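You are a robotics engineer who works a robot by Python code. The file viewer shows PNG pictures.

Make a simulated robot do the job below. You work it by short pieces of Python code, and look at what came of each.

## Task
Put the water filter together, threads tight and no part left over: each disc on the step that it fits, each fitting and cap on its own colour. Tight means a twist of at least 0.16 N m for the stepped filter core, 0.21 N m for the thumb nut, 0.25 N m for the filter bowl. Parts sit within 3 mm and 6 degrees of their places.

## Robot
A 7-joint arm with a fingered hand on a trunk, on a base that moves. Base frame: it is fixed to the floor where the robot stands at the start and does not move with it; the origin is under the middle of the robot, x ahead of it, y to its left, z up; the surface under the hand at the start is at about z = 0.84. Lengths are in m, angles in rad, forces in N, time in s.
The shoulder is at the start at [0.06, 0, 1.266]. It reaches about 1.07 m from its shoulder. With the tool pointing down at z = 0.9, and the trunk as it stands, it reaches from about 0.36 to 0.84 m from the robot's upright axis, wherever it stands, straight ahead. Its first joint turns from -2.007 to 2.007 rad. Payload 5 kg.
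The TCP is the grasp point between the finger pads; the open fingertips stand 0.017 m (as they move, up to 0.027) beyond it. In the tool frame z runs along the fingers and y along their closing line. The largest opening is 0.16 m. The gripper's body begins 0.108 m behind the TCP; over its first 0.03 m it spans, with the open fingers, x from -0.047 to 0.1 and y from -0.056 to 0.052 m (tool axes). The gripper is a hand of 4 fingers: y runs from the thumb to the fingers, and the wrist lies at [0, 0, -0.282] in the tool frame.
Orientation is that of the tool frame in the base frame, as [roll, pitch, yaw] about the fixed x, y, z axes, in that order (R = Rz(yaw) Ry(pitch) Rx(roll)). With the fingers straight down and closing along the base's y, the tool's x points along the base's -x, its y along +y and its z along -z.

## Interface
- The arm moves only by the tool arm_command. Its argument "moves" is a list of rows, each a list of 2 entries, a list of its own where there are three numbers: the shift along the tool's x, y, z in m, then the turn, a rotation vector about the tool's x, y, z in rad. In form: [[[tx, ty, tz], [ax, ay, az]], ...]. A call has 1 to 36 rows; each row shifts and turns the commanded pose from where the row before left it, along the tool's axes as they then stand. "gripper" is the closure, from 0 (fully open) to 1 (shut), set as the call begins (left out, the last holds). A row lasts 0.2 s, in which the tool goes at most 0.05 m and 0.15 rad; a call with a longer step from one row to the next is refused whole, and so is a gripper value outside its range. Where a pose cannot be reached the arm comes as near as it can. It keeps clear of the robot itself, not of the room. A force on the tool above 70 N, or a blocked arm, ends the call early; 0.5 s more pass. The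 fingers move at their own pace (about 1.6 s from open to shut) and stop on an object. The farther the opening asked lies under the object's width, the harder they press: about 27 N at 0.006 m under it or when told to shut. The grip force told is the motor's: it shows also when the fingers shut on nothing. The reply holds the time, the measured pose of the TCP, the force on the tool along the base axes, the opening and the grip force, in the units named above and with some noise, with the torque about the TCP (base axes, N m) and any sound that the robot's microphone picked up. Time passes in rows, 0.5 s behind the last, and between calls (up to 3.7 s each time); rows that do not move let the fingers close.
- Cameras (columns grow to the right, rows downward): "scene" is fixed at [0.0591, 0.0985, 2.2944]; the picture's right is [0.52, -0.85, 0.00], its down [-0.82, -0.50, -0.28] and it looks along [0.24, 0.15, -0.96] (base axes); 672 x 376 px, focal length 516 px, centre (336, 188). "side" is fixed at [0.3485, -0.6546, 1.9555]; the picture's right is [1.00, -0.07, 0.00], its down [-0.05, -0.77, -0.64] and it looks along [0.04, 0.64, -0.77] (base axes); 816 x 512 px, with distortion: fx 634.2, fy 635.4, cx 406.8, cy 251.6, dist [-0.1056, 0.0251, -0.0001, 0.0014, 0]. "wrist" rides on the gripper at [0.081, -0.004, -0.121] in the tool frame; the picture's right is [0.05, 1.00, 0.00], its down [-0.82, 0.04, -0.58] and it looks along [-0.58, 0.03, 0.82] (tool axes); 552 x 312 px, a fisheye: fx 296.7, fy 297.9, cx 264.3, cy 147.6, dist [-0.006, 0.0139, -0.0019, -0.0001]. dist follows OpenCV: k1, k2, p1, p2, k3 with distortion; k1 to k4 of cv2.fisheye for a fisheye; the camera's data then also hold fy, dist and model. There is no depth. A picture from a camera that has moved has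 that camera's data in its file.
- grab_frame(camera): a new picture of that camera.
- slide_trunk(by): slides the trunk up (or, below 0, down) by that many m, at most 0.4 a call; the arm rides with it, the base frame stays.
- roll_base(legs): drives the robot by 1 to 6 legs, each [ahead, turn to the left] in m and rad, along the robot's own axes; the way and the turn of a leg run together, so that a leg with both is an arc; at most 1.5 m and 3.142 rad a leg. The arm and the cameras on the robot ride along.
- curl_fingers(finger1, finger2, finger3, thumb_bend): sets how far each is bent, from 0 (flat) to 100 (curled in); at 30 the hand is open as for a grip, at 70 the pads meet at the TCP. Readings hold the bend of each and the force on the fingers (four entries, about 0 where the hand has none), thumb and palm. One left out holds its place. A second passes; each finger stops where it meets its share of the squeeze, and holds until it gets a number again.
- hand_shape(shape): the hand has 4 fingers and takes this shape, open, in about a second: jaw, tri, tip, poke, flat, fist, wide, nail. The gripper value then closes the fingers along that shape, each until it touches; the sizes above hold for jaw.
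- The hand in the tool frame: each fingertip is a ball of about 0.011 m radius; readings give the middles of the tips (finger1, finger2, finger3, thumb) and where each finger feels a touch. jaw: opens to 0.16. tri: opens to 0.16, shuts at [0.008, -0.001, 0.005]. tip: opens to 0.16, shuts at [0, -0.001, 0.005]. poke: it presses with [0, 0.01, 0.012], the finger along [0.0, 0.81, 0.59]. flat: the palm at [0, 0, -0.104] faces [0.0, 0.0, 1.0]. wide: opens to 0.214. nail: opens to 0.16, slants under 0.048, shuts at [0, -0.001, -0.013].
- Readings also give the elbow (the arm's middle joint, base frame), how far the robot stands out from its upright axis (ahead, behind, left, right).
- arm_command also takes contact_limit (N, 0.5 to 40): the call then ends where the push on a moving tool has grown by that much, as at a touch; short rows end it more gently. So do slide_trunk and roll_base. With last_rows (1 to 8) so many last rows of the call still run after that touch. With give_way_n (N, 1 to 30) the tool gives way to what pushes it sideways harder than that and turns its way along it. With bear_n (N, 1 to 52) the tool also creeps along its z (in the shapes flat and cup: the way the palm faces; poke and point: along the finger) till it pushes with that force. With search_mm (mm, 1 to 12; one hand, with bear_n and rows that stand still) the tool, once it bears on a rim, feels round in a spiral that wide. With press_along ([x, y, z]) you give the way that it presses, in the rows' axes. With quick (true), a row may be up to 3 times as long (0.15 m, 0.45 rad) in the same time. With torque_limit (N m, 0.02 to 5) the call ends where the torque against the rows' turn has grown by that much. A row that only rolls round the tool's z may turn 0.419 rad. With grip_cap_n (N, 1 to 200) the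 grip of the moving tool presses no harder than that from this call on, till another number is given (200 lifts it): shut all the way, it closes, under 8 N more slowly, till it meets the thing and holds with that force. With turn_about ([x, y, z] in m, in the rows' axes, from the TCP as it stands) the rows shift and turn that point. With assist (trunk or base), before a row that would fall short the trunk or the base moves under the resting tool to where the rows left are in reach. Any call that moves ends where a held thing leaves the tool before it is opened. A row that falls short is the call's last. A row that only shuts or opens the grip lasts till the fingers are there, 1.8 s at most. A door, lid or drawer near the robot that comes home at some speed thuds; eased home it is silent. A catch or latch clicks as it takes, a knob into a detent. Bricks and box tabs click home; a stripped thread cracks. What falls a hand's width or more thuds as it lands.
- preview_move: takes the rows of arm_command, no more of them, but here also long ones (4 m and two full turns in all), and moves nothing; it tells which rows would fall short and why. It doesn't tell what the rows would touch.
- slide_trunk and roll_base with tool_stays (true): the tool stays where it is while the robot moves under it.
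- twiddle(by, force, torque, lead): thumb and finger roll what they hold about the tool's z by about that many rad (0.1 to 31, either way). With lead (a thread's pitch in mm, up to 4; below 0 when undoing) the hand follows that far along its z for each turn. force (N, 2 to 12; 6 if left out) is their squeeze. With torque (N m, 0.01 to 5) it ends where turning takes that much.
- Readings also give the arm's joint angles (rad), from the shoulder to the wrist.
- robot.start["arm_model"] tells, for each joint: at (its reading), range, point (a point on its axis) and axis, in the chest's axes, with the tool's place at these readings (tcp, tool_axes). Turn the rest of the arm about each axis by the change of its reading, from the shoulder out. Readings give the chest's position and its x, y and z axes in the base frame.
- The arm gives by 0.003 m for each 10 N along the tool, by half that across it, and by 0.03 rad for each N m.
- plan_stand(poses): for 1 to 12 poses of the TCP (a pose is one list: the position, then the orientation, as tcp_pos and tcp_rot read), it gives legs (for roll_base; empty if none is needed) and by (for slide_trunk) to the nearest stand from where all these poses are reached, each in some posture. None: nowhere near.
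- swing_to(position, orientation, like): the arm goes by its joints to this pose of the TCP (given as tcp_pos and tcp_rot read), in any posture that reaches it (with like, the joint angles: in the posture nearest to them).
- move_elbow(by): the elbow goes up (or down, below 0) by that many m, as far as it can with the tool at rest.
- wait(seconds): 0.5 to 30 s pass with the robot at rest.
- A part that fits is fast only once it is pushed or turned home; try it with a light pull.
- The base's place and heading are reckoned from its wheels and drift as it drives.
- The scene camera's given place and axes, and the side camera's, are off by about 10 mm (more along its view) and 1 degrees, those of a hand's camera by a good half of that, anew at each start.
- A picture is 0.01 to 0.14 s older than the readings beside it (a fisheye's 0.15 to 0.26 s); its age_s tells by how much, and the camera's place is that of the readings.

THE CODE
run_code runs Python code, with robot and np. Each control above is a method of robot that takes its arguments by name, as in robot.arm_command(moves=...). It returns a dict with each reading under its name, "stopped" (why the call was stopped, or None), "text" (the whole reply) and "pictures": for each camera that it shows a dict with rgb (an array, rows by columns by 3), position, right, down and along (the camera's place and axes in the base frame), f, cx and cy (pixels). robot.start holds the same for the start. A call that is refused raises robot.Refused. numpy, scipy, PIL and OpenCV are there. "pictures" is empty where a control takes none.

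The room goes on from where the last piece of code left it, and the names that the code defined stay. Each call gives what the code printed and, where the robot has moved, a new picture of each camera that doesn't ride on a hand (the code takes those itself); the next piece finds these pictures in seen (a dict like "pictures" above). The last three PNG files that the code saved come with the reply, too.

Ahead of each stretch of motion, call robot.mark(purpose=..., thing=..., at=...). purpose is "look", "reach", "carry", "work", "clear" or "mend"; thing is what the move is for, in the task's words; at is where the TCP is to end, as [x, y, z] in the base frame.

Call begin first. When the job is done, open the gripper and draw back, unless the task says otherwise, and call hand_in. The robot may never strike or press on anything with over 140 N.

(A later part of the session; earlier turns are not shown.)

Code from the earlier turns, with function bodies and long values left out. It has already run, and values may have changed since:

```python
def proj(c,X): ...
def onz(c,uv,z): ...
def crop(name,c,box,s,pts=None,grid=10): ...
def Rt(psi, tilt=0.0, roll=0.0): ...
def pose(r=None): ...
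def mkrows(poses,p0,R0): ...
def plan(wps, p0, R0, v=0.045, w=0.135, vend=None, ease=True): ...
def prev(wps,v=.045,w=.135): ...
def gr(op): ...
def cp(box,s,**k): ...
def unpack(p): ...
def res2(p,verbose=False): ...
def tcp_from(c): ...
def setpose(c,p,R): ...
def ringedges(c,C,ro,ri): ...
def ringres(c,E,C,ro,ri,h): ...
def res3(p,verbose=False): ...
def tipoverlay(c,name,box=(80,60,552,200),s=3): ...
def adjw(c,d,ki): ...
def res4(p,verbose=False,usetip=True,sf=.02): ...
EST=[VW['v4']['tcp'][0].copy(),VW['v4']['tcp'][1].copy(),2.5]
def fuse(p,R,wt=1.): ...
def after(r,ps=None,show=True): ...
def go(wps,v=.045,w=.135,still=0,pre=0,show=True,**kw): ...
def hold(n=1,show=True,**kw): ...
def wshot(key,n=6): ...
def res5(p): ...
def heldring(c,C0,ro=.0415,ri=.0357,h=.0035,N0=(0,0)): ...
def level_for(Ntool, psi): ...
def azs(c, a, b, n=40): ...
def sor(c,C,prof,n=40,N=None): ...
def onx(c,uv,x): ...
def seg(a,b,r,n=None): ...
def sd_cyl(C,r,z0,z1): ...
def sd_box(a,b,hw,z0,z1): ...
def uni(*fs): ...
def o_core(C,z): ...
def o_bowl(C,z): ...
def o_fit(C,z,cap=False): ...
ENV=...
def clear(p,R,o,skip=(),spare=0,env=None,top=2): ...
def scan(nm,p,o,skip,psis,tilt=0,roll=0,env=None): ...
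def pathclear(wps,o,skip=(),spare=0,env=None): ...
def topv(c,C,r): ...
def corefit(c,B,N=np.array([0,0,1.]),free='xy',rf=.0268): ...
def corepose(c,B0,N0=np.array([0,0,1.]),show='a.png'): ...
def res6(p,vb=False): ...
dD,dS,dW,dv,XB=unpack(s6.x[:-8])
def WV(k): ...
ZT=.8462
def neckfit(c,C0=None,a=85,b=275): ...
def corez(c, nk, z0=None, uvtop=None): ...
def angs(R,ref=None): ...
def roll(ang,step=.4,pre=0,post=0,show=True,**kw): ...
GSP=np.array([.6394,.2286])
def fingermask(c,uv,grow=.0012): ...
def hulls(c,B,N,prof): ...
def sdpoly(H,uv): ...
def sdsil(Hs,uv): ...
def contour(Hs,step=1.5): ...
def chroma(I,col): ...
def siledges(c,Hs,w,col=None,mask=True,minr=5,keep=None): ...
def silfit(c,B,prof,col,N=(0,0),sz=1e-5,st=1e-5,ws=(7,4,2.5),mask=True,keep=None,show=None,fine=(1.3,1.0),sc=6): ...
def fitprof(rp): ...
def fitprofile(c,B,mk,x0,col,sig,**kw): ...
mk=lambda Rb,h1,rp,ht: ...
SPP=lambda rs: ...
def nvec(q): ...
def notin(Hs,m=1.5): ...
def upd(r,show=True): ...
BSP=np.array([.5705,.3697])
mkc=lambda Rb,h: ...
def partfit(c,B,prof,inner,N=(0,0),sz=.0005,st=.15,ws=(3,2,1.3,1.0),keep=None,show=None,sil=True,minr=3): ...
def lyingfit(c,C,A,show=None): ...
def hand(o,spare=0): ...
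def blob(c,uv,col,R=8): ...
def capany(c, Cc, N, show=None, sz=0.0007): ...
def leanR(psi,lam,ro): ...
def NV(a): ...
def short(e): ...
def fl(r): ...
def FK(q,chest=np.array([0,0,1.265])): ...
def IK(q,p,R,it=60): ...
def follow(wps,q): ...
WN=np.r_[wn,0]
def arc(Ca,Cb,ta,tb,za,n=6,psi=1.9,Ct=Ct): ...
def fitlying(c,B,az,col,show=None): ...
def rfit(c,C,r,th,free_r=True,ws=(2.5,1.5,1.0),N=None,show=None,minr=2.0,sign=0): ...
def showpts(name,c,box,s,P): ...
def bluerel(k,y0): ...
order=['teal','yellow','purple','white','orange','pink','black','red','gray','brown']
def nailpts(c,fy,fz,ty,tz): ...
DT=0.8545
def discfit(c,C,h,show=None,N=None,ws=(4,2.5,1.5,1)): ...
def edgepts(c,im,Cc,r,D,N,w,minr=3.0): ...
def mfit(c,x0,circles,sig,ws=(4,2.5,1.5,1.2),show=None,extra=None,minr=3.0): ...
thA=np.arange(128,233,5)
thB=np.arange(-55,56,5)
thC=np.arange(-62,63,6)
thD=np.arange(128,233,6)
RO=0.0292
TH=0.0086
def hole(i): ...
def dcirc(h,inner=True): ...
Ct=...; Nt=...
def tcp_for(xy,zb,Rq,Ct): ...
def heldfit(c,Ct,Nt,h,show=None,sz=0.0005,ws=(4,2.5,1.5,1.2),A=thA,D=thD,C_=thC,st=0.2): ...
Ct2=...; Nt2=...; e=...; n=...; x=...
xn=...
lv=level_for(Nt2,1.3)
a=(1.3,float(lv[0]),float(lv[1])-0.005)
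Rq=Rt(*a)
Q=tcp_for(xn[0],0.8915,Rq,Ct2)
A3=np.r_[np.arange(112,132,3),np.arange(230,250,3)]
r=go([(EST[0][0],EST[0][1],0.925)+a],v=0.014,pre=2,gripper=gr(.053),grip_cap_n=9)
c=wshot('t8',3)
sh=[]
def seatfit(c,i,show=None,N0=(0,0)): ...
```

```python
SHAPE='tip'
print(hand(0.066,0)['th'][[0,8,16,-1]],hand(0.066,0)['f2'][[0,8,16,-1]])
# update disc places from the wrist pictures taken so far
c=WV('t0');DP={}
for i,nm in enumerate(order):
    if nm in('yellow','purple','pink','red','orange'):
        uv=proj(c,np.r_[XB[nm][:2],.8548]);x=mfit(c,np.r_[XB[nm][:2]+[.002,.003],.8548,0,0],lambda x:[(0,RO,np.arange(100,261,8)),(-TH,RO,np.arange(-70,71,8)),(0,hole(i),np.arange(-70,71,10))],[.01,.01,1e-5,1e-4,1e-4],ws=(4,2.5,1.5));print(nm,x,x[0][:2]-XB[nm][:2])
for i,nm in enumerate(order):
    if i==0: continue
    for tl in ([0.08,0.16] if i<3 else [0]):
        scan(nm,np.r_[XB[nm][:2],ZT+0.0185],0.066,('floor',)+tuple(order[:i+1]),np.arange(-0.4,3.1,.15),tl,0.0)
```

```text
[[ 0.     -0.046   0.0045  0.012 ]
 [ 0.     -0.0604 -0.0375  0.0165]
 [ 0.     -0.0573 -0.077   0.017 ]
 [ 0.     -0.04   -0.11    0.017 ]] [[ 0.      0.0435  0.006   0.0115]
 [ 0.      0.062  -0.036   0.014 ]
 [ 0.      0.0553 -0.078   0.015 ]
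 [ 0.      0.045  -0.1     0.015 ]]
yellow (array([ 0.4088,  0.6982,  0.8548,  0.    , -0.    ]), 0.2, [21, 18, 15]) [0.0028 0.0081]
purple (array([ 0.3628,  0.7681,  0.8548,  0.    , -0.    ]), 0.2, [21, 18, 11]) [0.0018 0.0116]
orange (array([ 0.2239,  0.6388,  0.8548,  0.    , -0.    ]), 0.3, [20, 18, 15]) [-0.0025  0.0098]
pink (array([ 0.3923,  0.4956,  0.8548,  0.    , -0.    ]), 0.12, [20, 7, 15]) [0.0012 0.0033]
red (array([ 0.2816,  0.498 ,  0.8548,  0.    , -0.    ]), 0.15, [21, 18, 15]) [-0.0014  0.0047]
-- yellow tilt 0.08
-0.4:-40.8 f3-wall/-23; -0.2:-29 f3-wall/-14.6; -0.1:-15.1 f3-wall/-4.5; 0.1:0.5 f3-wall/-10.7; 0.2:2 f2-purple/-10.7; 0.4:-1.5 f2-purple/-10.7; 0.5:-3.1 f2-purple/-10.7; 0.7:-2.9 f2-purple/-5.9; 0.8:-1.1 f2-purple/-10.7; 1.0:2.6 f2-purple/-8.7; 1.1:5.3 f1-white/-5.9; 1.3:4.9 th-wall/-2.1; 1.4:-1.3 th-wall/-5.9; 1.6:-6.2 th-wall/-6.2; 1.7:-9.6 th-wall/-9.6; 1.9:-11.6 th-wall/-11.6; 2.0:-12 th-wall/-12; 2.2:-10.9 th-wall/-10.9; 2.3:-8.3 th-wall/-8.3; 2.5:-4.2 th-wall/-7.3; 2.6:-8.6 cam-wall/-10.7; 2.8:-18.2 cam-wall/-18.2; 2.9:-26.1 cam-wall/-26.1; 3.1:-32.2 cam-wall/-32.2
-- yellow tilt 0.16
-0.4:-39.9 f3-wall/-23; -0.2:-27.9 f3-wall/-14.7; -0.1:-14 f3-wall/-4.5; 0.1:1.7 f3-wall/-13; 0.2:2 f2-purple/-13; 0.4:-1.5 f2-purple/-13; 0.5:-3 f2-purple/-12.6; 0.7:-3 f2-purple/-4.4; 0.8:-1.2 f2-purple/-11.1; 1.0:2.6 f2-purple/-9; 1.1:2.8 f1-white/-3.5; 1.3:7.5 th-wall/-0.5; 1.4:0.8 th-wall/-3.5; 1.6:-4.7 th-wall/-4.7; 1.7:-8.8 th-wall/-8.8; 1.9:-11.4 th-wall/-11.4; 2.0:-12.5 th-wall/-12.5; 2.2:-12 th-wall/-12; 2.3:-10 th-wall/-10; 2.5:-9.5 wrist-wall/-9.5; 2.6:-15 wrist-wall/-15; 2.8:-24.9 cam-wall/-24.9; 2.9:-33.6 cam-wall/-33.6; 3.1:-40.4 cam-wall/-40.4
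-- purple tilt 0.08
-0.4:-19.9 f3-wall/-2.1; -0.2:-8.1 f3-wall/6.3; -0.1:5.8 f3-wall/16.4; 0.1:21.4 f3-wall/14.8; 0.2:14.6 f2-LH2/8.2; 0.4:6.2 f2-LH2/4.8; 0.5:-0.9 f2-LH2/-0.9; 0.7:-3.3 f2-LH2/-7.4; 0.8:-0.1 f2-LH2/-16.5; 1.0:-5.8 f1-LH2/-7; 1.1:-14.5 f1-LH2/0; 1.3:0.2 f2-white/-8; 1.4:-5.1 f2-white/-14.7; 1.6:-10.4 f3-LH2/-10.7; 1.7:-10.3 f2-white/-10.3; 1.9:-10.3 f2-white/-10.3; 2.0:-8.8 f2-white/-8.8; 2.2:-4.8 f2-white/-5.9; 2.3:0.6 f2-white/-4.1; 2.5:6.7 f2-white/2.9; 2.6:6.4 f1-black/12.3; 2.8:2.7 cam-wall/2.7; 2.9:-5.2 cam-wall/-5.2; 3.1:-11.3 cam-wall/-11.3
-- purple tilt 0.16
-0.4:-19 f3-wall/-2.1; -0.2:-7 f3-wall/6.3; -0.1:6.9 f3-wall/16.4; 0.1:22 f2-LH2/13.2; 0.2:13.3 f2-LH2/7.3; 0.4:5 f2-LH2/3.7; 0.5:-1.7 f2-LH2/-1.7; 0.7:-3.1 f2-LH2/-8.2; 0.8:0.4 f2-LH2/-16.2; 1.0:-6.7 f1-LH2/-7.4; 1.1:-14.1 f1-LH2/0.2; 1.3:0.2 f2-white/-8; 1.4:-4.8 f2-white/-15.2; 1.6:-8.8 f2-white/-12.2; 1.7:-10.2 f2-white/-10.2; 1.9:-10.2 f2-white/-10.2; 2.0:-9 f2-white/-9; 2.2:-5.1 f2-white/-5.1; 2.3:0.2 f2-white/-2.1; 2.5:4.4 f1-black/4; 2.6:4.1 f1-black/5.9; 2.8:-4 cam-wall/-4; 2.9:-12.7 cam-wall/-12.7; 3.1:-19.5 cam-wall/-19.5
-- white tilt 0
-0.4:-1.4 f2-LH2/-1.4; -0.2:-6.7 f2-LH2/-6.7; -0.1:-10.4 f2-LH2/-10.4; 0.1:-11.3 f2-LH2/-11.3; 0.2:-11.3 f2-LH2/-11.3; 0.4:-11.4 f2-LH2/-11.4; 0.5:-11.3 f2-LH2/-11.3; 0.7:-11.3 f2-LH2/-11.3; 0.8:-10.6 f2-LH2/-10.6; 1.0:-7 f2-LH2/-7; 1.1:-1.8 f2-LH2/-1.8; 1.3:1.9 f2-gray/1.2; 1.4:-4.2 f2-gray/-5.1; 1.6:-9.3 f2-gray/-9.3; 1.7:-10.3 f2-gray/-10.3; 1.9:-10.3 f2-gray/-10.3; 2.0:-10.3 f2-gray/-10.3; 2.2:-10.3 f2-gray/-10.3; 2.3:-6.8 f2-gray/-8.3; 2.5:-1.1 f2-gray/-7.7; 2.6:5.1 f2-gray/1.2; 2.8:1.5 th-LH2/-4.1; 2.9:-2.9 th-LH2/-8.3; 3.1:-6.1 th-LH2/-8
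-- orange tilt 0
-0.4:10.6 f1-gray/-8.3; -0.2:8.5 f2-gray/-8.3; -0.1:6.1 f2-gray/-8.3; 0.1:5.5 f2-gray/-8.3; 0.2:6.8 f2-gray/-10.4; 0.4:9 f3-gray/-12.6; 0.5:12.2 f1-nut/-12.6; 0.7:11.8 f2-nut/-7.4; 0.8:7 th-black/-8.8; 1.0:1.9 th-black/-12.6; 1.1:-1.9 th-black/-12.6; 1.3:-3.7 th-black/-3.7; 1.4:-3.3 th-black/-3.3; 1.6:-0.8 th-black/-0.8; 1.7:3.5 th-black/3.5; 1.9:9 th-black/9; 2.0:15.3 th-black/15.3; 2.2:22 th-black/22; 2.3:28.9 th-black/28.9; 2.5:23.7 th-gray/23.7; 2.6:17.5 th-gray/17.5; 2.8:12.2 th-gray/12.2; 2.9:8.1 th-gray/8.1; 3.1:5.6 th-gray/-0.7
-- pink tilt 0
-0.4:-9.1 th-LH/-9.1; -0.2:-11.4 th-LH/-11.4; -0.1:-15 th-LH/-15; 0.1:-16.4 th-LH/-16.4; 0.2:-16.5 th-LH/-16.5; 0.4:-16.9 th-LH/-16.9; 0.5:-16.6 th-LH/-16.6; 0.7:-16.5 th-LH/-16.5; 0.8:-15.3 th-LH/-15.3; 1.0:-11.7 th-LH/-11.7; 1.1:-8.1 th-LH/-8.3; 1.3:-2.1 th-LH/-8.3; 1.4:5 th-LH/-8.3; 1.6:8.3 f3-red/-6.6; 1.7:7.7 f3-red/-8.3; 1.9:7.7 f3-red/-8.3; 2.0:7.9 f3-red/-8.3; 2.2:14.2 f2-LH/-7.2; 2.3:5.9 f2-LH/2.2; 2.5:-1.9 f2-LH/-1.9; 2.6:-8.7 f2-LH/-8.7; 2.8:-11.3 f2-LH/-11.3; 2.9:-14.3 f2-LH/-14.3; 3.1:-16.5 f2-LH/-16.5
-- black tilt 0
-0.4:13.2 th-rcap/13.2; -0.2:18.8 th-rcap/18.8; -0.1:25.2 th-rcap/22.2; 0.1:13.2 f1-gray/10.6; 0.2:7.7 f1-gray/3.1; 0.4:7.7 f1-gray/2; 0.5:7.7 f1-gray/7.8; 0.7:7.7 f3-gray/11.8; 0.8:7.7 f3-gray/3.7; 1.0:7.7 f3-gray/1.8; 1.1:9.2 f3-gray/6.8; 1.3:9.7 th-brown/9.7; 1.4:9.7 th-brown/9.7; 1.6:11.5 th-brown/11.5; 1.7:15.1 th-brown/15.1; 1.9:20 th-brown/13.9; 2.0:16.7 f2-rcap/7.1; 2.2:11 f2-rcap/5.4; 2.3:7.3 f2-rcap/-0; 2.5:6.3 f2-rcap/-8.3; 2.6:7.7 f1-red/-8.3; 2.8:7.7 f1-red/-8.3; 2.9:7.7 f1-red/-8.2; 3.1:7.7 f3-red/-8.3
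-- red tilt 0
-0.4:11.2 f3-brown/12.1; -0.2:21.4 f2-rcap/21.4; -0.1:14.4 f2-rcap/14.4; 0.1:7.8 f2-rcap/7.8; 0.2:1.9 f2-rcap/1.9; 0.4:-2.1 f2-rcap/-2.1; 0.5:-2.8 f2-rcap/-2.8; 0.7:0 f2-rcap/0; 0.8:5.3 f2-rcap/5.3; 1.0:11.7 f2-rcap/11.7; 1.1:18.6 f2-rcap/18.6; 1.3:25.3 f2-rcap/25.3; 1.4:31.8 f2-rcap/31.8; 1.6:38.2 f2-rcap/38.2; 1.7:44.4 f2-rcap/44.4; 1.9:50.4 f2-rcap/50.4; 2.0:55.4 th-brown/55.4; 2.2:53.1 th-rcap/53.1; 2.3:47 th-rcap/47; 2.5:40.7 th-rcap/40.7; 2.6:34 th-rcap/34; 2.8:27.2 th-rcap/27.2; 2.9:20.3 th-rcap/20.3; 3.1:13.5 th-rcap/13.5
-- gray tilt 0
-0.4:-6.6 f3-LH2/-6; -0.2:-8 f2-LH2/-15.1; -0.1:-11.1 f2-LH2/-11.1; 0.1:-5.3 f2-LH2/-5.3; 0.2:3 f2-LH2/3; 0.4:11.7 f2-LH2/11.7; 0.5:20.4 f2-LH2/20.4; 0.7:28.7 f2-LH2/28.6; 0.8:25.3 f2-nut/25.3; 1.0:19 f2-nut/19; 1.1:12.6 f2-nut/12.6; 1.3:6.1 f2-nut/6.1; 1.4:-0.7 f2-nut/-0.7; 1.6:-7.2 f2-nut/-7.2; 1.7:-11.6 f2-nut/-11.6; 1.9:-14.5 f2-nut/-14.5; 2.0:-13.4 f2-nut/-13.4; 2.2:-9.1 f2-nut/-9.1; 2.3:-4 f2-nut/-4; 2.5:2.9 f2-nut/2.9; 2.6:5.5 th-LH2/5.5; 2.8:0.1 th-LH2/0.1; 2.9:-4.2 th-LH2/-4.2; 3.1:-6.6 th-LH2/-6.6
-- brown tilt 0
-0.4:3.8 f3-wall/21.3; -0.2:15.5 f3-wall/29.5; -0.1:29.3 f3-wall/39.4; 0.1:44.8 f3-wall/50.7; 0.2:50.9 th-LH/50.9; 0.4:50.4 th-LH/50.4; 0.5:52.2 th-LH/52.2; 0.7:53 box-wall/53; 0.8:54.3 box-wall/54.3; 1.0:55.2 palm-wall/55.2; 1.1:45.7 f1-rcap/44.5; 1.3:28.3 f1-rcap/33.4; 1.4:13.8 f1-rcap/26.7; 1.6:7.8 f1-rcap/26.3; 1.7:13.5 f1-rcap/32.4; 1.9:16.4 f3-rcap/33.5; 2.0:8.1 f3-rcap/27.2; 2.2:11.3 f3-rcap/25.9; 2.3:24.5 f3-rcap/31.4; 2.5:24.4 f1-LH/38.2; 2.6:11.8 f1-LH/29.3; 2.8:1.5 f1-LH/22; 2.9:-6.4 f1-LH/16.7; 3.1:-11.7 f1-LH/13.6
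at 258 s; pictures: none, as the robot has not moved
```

```python
def armclear(wps,q,envs=('wall','shelf','glass','mull')):
    prevw=np.r_[EST[0],angs(EST[1])];best=(9,);mq=None
    for w in wps:
        w=np.array(w,float)
        for s in np.linspace(0,1,7)[1:]:
            x=prevw+(w-prevw)*s;q,e=IK(q,x[:3],Rt(*x[3:]));pts=FK(q)[2]
            S_=np.vstack([pts[3]+(pts[5]-pts[3])*u for u in np.linspace(0,1,9)])
            for en in envs:
                d=(ENV[en](S_)-np.linspace(.07,.05,9)).min()
                if d<best[0]: best=(round(float(d),3),en,np.round(x[:3],3))
        prevw=w
    return best,np.round(q,2),round(e,4)
# discs already on the core
def stack(n): ENV['stack']=(lambda P,top=0.8876+0.009*n:(lambda dr,dz:np.where((dr>0)|(dz>0),np.hypot(np.maximum(dr,0),np.maximum(dz,0)),np.maximum(dr,dz)))(np.hypot(P[:,0]-0.605,P[:,1]-0.2986)-RO,P[:,2]-top))
stack(1)
def capped(xy): return lambda P:(lambda dr,dz:np.where((dr>0)|(dz>0),np.hypot(np.maximum(dr,0),np.maximum(dz,0)),np.maximum(dr,dz)))(np.hypot(P[:,0]-xy[0],P[:,1]-xy[1])-0.0124,P[:,2]-0.914)
ENV['gfit']=capped(GSP);ENV['bfit']=capped(BSP)
SHAPE='nail'
w1=[(0.603,0.303,0.962,1.3,0.12,0),(0.595,0.345,0.972,1.3,0.1,0),(0.55,0.39,0.968,1.25,0.1,0),(0.47,0.43,0.955,1.2,0.1,0)]
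print(pathclear(w1,0.053,('floor',)))
q=np.array(r['joint angles']);print(armclear(w1,q))
SHAPE='tip'
print(clear(np.array(w1[-1][:3]),Rt(*w1[-1][3:]),0.16,('floor',),0,None,3))
YE=np.array([0.408,0.694,0.8548]);a=(1.08,0.1,0.0)
w2=[(0.41,0.54,0.93,1.15,0.1,0),(0.398,0.665,0.905)+a,(YE[0]-.002,YE[1],0.89)+a]
print(armclear(w1+w2,q));prev(w1+w2+[(YE[0],YE[1],0.864)+a])
```

```text
((12.7, 'f2', 'core'), array([0.604, 0.299, 0.932]))
((0.063, 'glass', array([0.595, 0.345, 0.972])), array([-0.22,  0.94,  0.78,  1.72,  2.5 , -0.89,  2.01]), np.float64(0.0))
[(28.7, 'th', 'bfit'), (61.2, 'f2', 'LH'), (64.6, 'box', 'wall')]
((0.035, 'shelf', array([0.4  , 0.644, 0.909])), array([-0.86,  1.41,  0.72,  0.76,  2.67, -1.26,  2.23]), np.float64(0.0))
14 every row is in reach
at 258 s; pictures: scene, side
```

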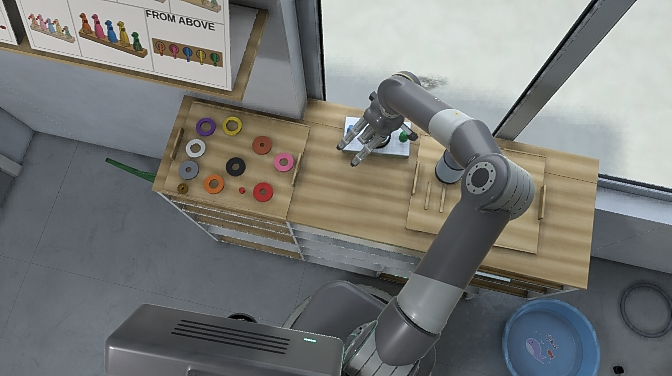

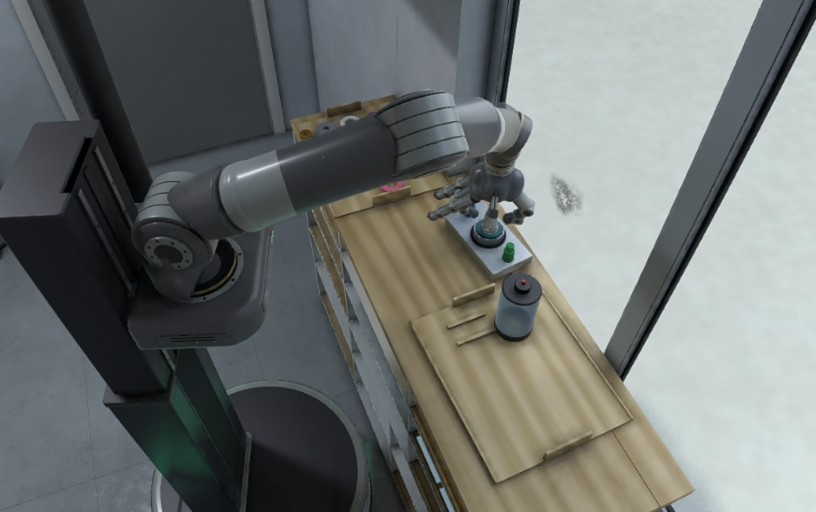

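```python
robot.mark(purpose='reach',thing='yellow disc',at=[float(YE[0]),float(YE[1]),0.865])
r=go(w1)
r=after(robot.hand_shape(shape='tip'))
w2=[(0.405,0.54,0.925,1.15,0.1,0),(0.392,0.665,0.90)+a,(YE[0]-.003,YE[1],0.888)+a]
print(pathclear(w2[:1],0.13,('floor',)),pathclear(w2,0.075,('floor',)))
r=go(w2,v=0.04,still=1,gripper=gr(.066));print(r['joint angles'],r['elbow'],r['fingertips'])
c=wshot('y1',4);sh=[]
def lyfit(c,xy,i,show=None,ws=(5,3,1.5,1.2),z=0.8548):
    h=hole(i)
    return mfit(c,[xy[0],xy[1],z,0,0,h,h],lambda x:[(0,RO,thA),(-TH,RO,thB),(0,x[5],thC)]+([(-TH,x[6],thD)] if i<8 else []),[.01,.01,1e-5,1e-4,1e-4,.002,.002],show=show,ws=ws)
x=lyfit(c,YE,1,sh,ws=(8,5,3,1.5,1.2));print(x,hole(1))
showpts('a.png',c,(0,0,552,312),2,np.vstack(sh))
```

```text
t 259.9 stop: None | pos [0.4685 0.4298 0.9548] psi/tilt [1.202 0.102 0.006] F [0.1, 0.5, 0.4] M [0.0, -0.02, -0.02] open 0.0526 grip 0.1
t 260.8 stop: None | pos [0.4689 0.4295 0.9546] psi/tilt [1.205 0.099 0.001] F [0.0, -0.7, -0.7] M [0.0, 0.01, -0.01] open 0.1588 grip 0.0
((39.0, 'th', 'bfit'), array([0.465, 0.436, 0.953])) ((12.7, 'th', 'wall'), array([0.405, 0.694, 0.888]))
t 263.3 stop: None | pos [0.4054 0.694  0.8893] psi/tilt [ 1.075  0.099 -0.001] F [0.2, -0.4, 0.2] M [0.0, 0.01, -0.03] open 0.0661 grip 0.0
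[-0.817, 1.468, 0.881, 0.749, 2.51, -1.312, 2.292] [0.3032, 0.3051, 1.2867] [[0.0302, 0.1239, -0.0136], [-0.0002, 0.0429, 0.0061], [-0.0301, 0.1243, -0.0144], [0.0002, -0.0462, 0.0041]]
shot y1 tcp [0.4059 0.694  0.8887] [1.0745 0.0989 0.    ]
(array([ 0.4085,  0.6923,  0.8548, -0.    , -0.    ,  0.0201,  0.0249]), 0.19, [21, 5, 21, 13]) 0.0196
at 263 s; pictures: scene, side, a.png
```

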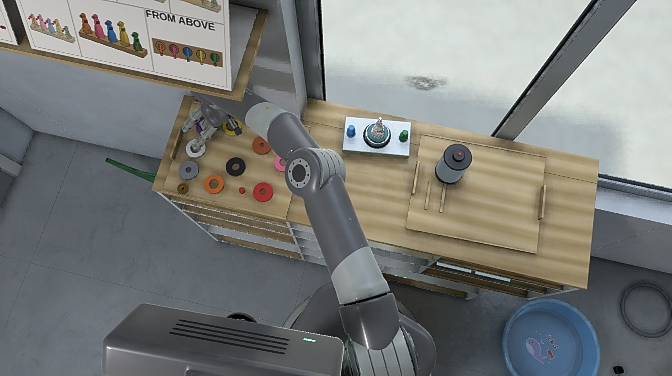

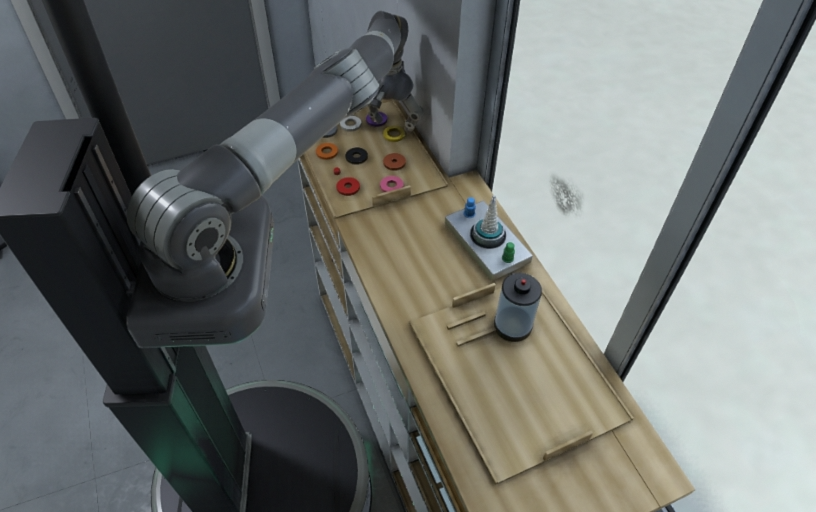

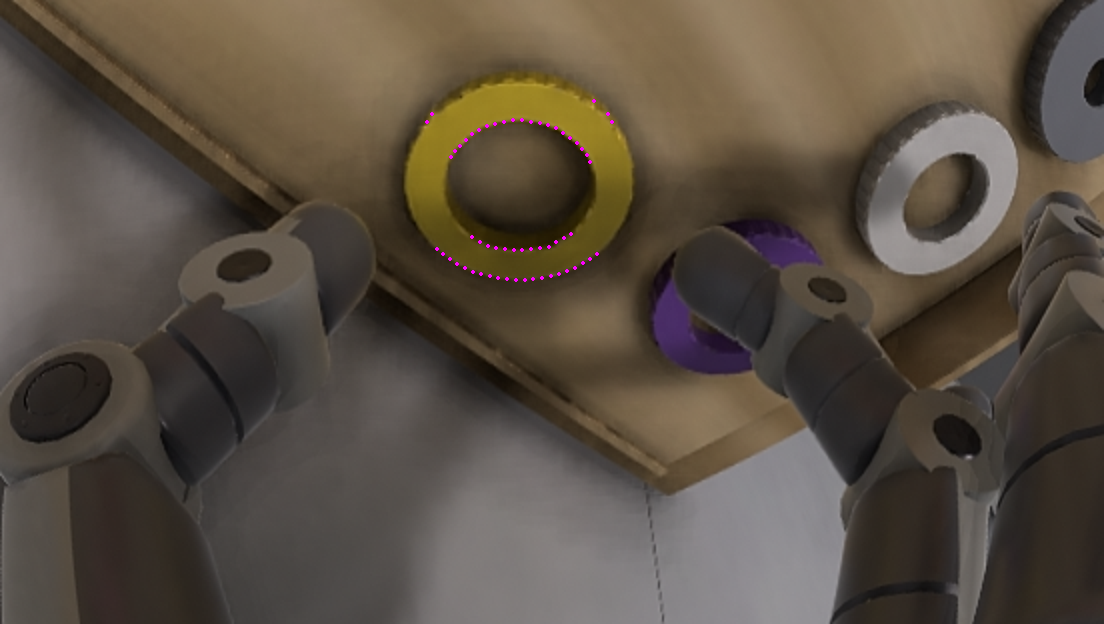

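```python
def lyfit(c,xy,i,show=None,ws=(5,3,1.5,1.2),z=0.8548,A=np.arange(84,277,6),sz=1e-5):
    h=hole(i)
    return mfit(c,[xy[0],xy[1],z,0,0,h,RO],lambda x:[(0,x[6],A),(0,x[5],np.arange(-66,67,6))],[.01,.01,sz,1e-4,1e-4,.002,.0005],show=show,ws=ws)
sh=[];x=lyfit(c,[0.4085,0.6923],1,sh);print(x,hole(1));YE=x[0][:3].copy()
for nm,uv,i in [('white',(473,97),3),('purple',(369,149),2)]:
    X=onz(c,uv,0.8548);y=lyfit(c,X,i,sh,A=np.arange(84,277,6) if nm=='white' else np.r_[np.arange(84,170,6)]);print(nm,X,y,y[0][:2]-XB[nm][:2])
showpts('a.png',c,(140,10,552,260),3,np.vstack(sh))
for uv in [(20,33),(100,96),(240,190),(320,240)]: X=onz(c,uv,0.840);print(X@WN)
print(YE@WN)
```

```text
(array([ 0.4084,  0.692 ,  0.8548, -0.    , -0.    ,  0.0198,  0.0295]), 0.16, [33, 23]) 0.0196
white [0.2884 0.7422 0.8548] (array([ 0.2882,  0.7444,  0.8548,  0.    , -0.    ,  0.0167,  0.0295]), 0.12, [33, 23]) [-0.0006  0.003 ]
purple [0.3628 0.754  0.8548] (array([ 0.3625,  0.7607,  0.8548, -0.    ,  0.    ,  0.0205,  0.0293]), 0.18, [15, 3]) [0.0015 0.0042]
0.6873469605913138
0.6880487983449192
0.6858907713040626
0.6860668322561195
0.6117653641270286
at 263 s; pictures: a.png
```

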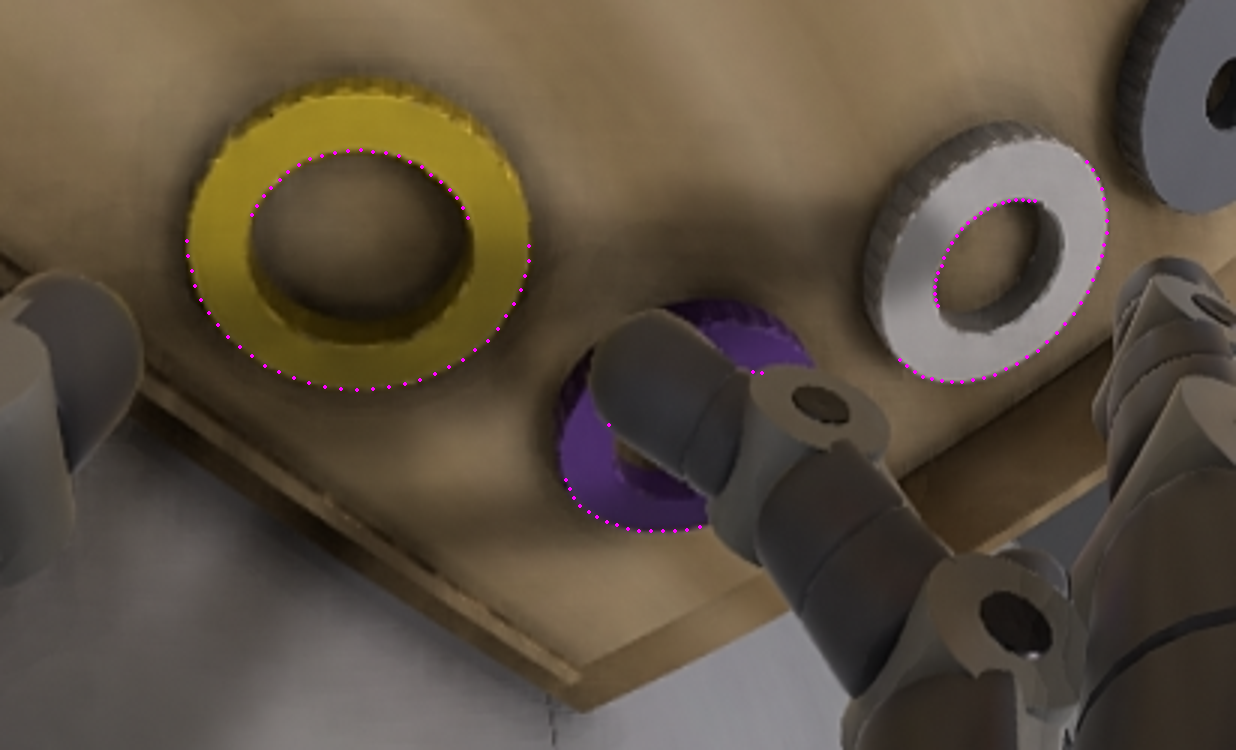

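```python
a=(1.16,0.04,0.0);Rg=Rt(*a);PC=np.array([0,-0.002,0.010])
P=np.r_[YE[:2],DT]-Rg@PC
wps=[(P[0],P[1],0.874)+a,(P[0],P[1],0.859)+a]
prev(wps)
r=go(wps,v=0.0045,gripper=gr(.062),contact_limit=2);fl(r);print(r['fingertips'],r['joint angles'])
c=wshot('y2',3);sh=[];x=lyfit(c,YE,1,sh,A=np.arange(122,239,5));p,R=c['tcp'];print(x,R.T@(x[0][:3]-p))
showpts('a.png',c,(150,30,380,200),5,np.vstack(sh))
```

```text
2 every row is in reach
t 265.4 stop: stopped in row 8: the force on the tool changed by as much as was asked; the commanded pose now lies on the row's line, as far along as the tool got | pos [0.4064 0.6938 0.8649] psi/tilt [ 1.158  0.042 -0.003] F [0.2, 0.0, 1.1] M [0.0, 0.07, -0.02] open 0.0618 grip 0.0
['bend: [2.0, 55.0, 2.0, 54.0]', 'finger forces: [0.0, 2.3, 0.0, 0.1, 0.1, 0.1]', 'touch: [-, [0.0061, 0.0406, 0.0195], -, -]']
[[0.0296, 0.1221, -0.0123], [0.0004, 0.0404, 0.0055], [-0.0301, 0.1243, -0.0144], [-0.0003, -0.0437, 0.0036]] [-0.887, 1.604, 0.993, 0.511, 2.487, -1.459, 2.166]
shot y2 tcp [0.4061 0.6938 0.8645] [ 1.1571  0.0419 -0.0011]
(array([ 0.408 ,  0.6921,  0.8548, -0.    , -0.    ,  0.0192,  0.0298]), 0.19, [24, 23]) [ 0.0012 -0.0025  0.0096]
at 265 s; pictures: scene, side, a.png
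```

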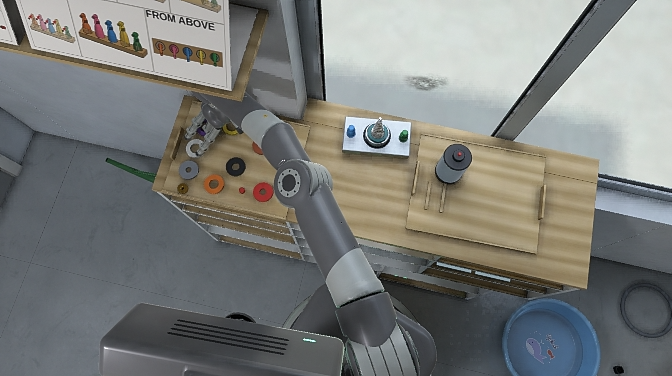

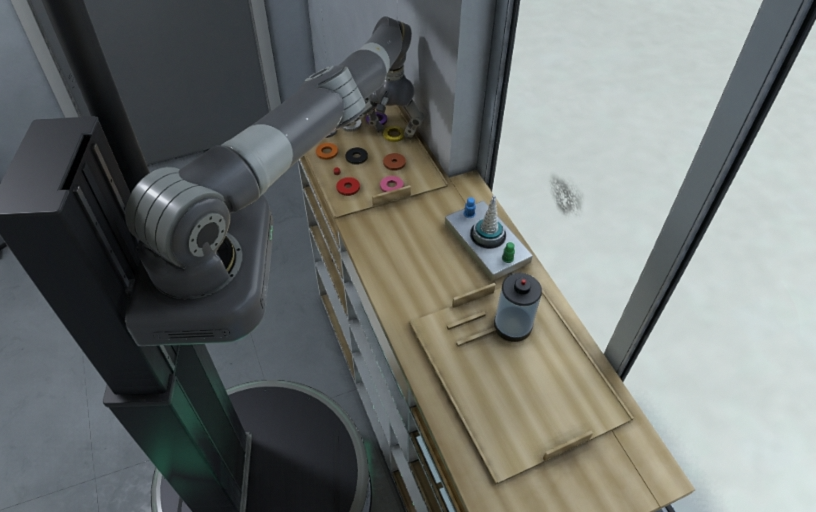

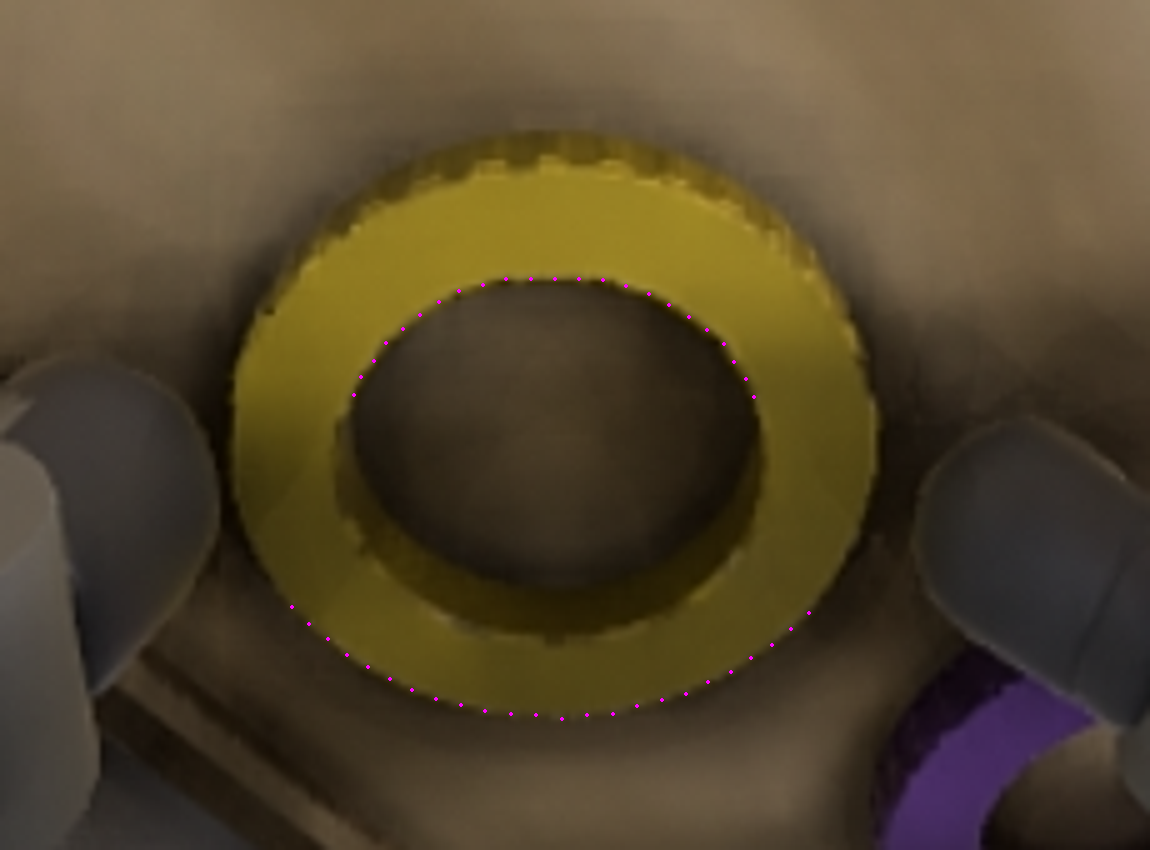

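```python
r=after(robot.arm_command(moves=[[[0.0006,-0.0005,0.0012],[-0.012,0,0]]]+[[[0,0,0],[0,0,0]]]*5,gripper=1,grip_cap_n=4));fl(r);print(r['fingertips'])
c=wshot('y3',2);p,R=c['tcp']
Ct=R.T@(x[0][:3]-p);Nt=R.T@[0,0,1.]
def topfit(c,Ct,Nt,h,show=None,A=np.arange(122,239,5),sz=0.002,ws=(4,2.5,1.5,1.2),B=thB,st=0.2):
    p,R=c['tcp'];C=p+R@Ct;N=R@Nt
    cs=lambda x:[(0,RO+.0003,A),(0,h,np.arange(-70,71,6))]+([(-TH,RO,B)] if len(B) else [])
    x,e,n=mfit(c,np.r_[C,N[:2]/N[2]],cs,[.005,.005,sz,st,st],show=show,ws=ws)
    return x,R.T@(x[:3]-p),R.T@NV(x[3:5]),e,n
crop('a.png',c,(150,30,380,200),4)
if r['grasp_force']>2:
    robot.mark(purpose='carry',thing='yellow disc',at=[0.605,0.2986,0.915])
    up=list(R.T@np.array([0,0,0.006]))
    r=after(robot.arm_command(moves=[[up,[0,0,0]]]*2+[[[0,0,0],[0,0,0]]]*2));fl(r);print(r['fingertips'])
c=wshot('y4',3);crop('b.png',c,(150,30,380,200),4)
```

```text
t 267.0 stop: None | pos [0.4085 0.6923 0.8639] psi/tilt [ 1.165  0.044 -0.007] F [-0.5, 0.1, 3.0] M [0.01, -0.07, -0.01] open 0.0504 grip 3.9
['mean force: [0.03, -0.05, 2.91]', 'bend: [14.0, 58.0, 15.0, 57.0]', 'finger forces: [0.0, 4.1, 0.1, 0.1, 4.7, 0.0]', 'touch: [-, [0.0021, 0.0284, 0.0106], -, [0.0037, -0.0351, 0.0127]]']
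[[0.0299, 0.1107, -0.0026], [0.0002, 0.0334, 0.0061], [-0.03, 0.1092, -0.0035], [-0.0002, -0.0396, 0.0043]]
shot y3 tcp [0.4073 0.6925 0.8638] [ 1.1642  0.0452 -0.0067]
t 268.2 stop: stopped in row 4: the held thing left the tool; the commanded pose is now the measured one | pos [0.4067 0.6921 0.8752] psi/tilt [ 1.165  0.044 -0.008] F [-0.1, 1.3, -0.6] M [-0.02, -0.01, 0.0] open 0.0302 grip 0.1
['mean force: [-0.34, 0.4, -0.61]', 'bend: [2.0, 63.0, 2.0, 62.0]', 'finger forces: [0.0, 0.0, 0.0, 0.0, 0.0, 0.1]']
[[0.0307, 0.1234, -0.0141], [-0.0005, 0.0237, 0.0062], [-0.0293, 0.124, -0.0144], [-0.0001, -0.0288, 0.0034]]
shot y4 tcp [0.4066 0.6921 0.8756] [ 1.1643  0.0447 -0.008 ]
at 269 s; pictures: scene, side, a.png, b.png
```

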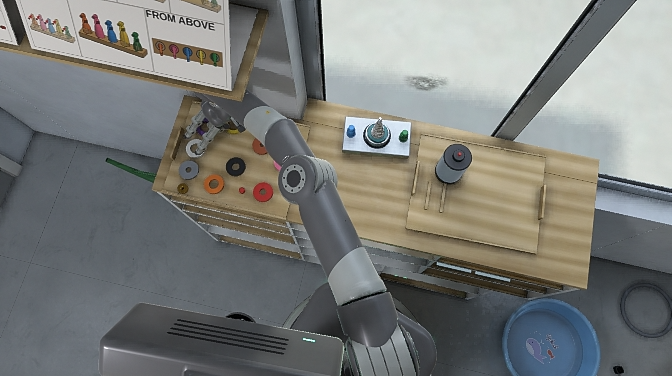

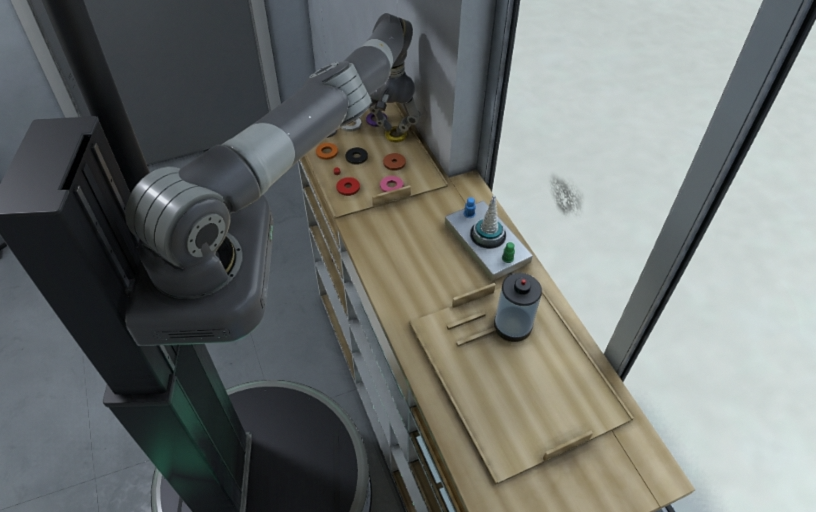

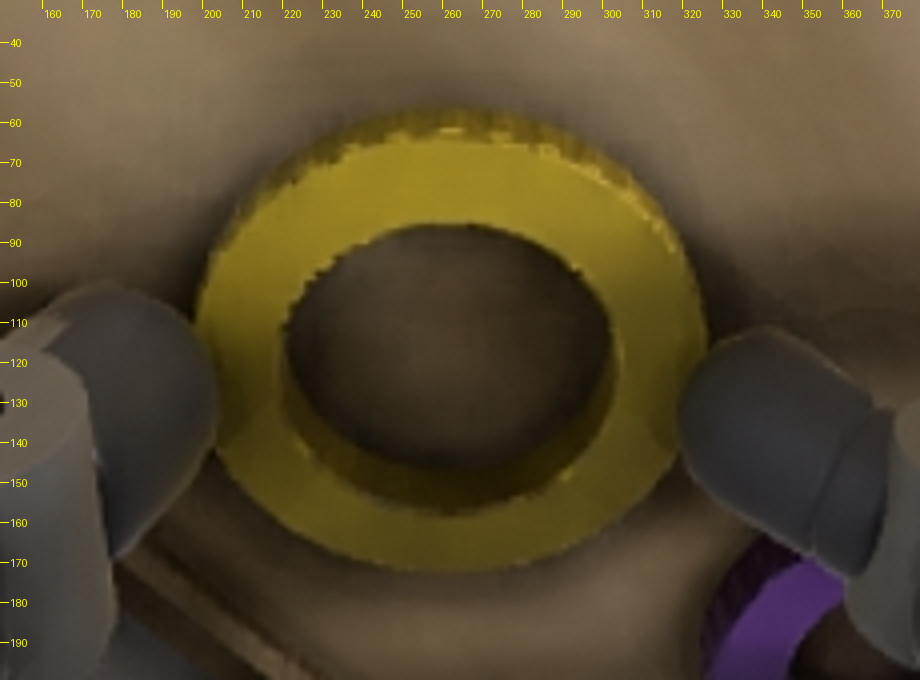

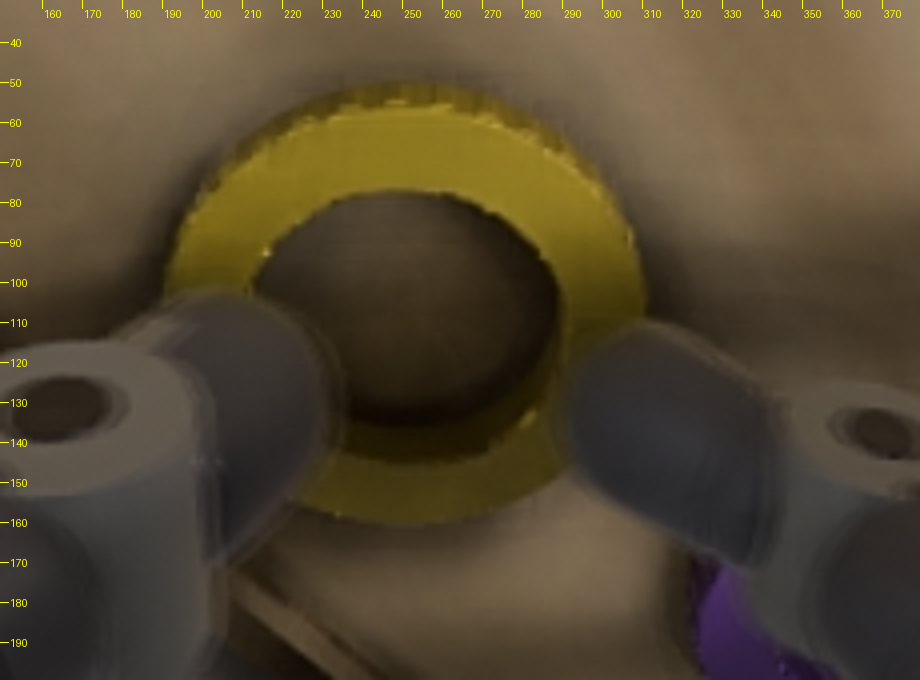

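```python
c=wshot('y5',3);sh=[]
X=onz(c,(250,110),DT);x=lyfit(c,X,1,sh,A=np.r_[np.arange(70,92,4),np.arange(150,211,5),np.arange(270,292,4)]);print(x);YE=x[0][:3].copy()
showpts('a.png',c,(150,30,380,200),4,np.vstack(sh))
```

```text
shot y5 tcp [0.4066 0.6921 0.8757] [ 1.1642  0.045  -0.0082]
(array([ 0.4133,  0.6905,  0.8548, -0.    ,  0.    ,  0.0195,  0.0295]), 0.23, [19, 23])
at 269 s; pictures: a.png
```

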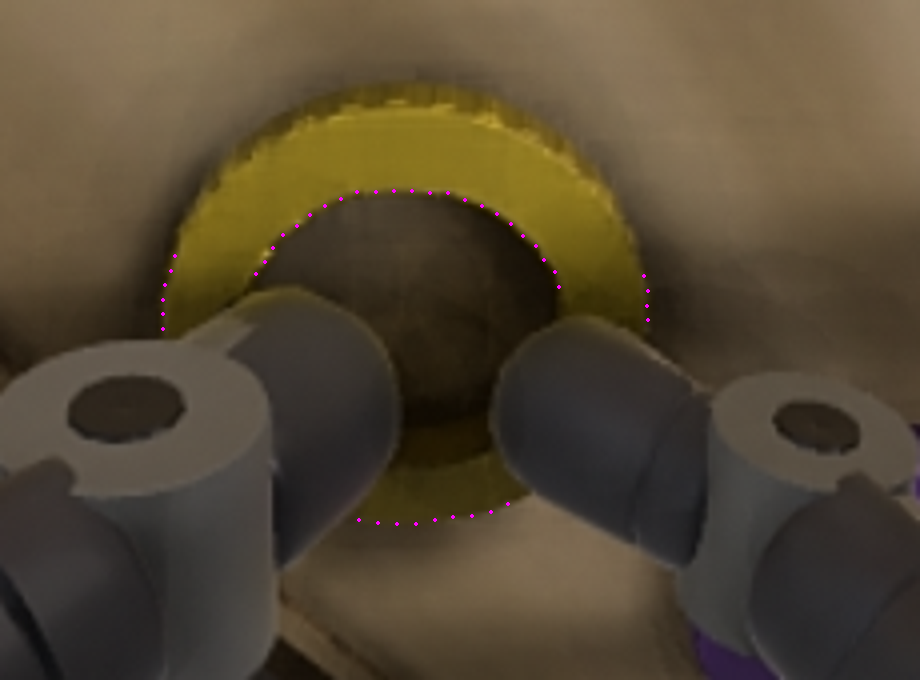

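```python
robot.mark(purpose='mend',thing='yellow disc',at=[float(YE[0]),float(YE[1]),0.870])
a=(1.16,0.04,-0.02);Rg=Rt(*a);NCT=np.array([0,-0.0036,0.018])
P=np.r_[YE[:2],DT-0.002]-Rg@NCT
r=go([(P[0],P[1],0.877)+a],pre=0,still=1,gripper=gr(.040),grip_cap_n=9);print(r['fingertips'])
c=wshot('y6',2);x=lyfit(c,YE,1,None,A=np.arange(140,221,5));p,R=c['tcp'];off=R.T@(np.r_[x[0][:2],p[2]-.018]-p)-NCT
ft=np.array(r['fingertips']);nc=(ft[1,1]-0.0005+ft[3,1]-0.0035)/2;print(x,off,nc)
Q=p+R@np.array([off[0],off[1]+NCT[1]-nc,0])
r=go([(Q[0],Q[1],0.874)+a,(Q[0],Q[1],0.864)+a],v=0.003,contact_limit=3);fl(r);print(r['fingertips'])
c=wshot('y7',2);crop('a.png',c,(150,30,380,200),4)
```

```text
t 269.9 stop: None | pos [0.4087 0.6901 0.876 ] psi/tilt [ 1.168  0.044 -0.02 ] F [0.6, -0.3, -0.5] M [0.0, 0.01, 0.01] open 0.0393 grip 0.1
[[0.03, 0.124, -0.0154], [-0.0001, 0.0302, 0.0059], [-0.0305, 0.1237, -0.0147], [0.0004, -0.0322, 0.004]]
shot y6 tcp [0.4093 0.6911 0.8756] [ 1.1669  0.0436 -0.0202]
(array([ 0.4124,  0.6898,  0.8548, -0.    ,  0.    ,  0.019 ,  0.0298]), 0.23, [17, 23]) [ 0.0007 -0.0001 -0.0001] -0.002999999999999999
t 271.3 stop: stopped in row 5: the force on the tool changed by as much as was asked; the commanded pose now lies on the row's line, as far along as the tool got | pos [0.4119 0.6914 0.8704] psi/tilt [ 1.156  0.043 -0.02 ] F [0.7, 0.4, 2.3] M [-0.04, -0.04, 0.0] open 0.0396 grip 0.1
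['bend: [2.0, 60.0, 2.0, 60.0]', 'finger forces: [0.0, 0.0, 0.1, 0.0, 2.2, 0.1]', 'touch: [-, -, -, [0.0003, -0.0301, 0.0151]]']
[[0.03, 0.124, -0.0154], [0.0001, 0.031, 0.0063], [-0.0305, 0.1237, -0.0147], [0.0004, -0.0322, 0.004]]
shot y7 tcp [0.4116 0.6914 0.8704] [ 1.1552  0.0434 -0.0182]
at 271 s; pictures: scene, side, a.png
```

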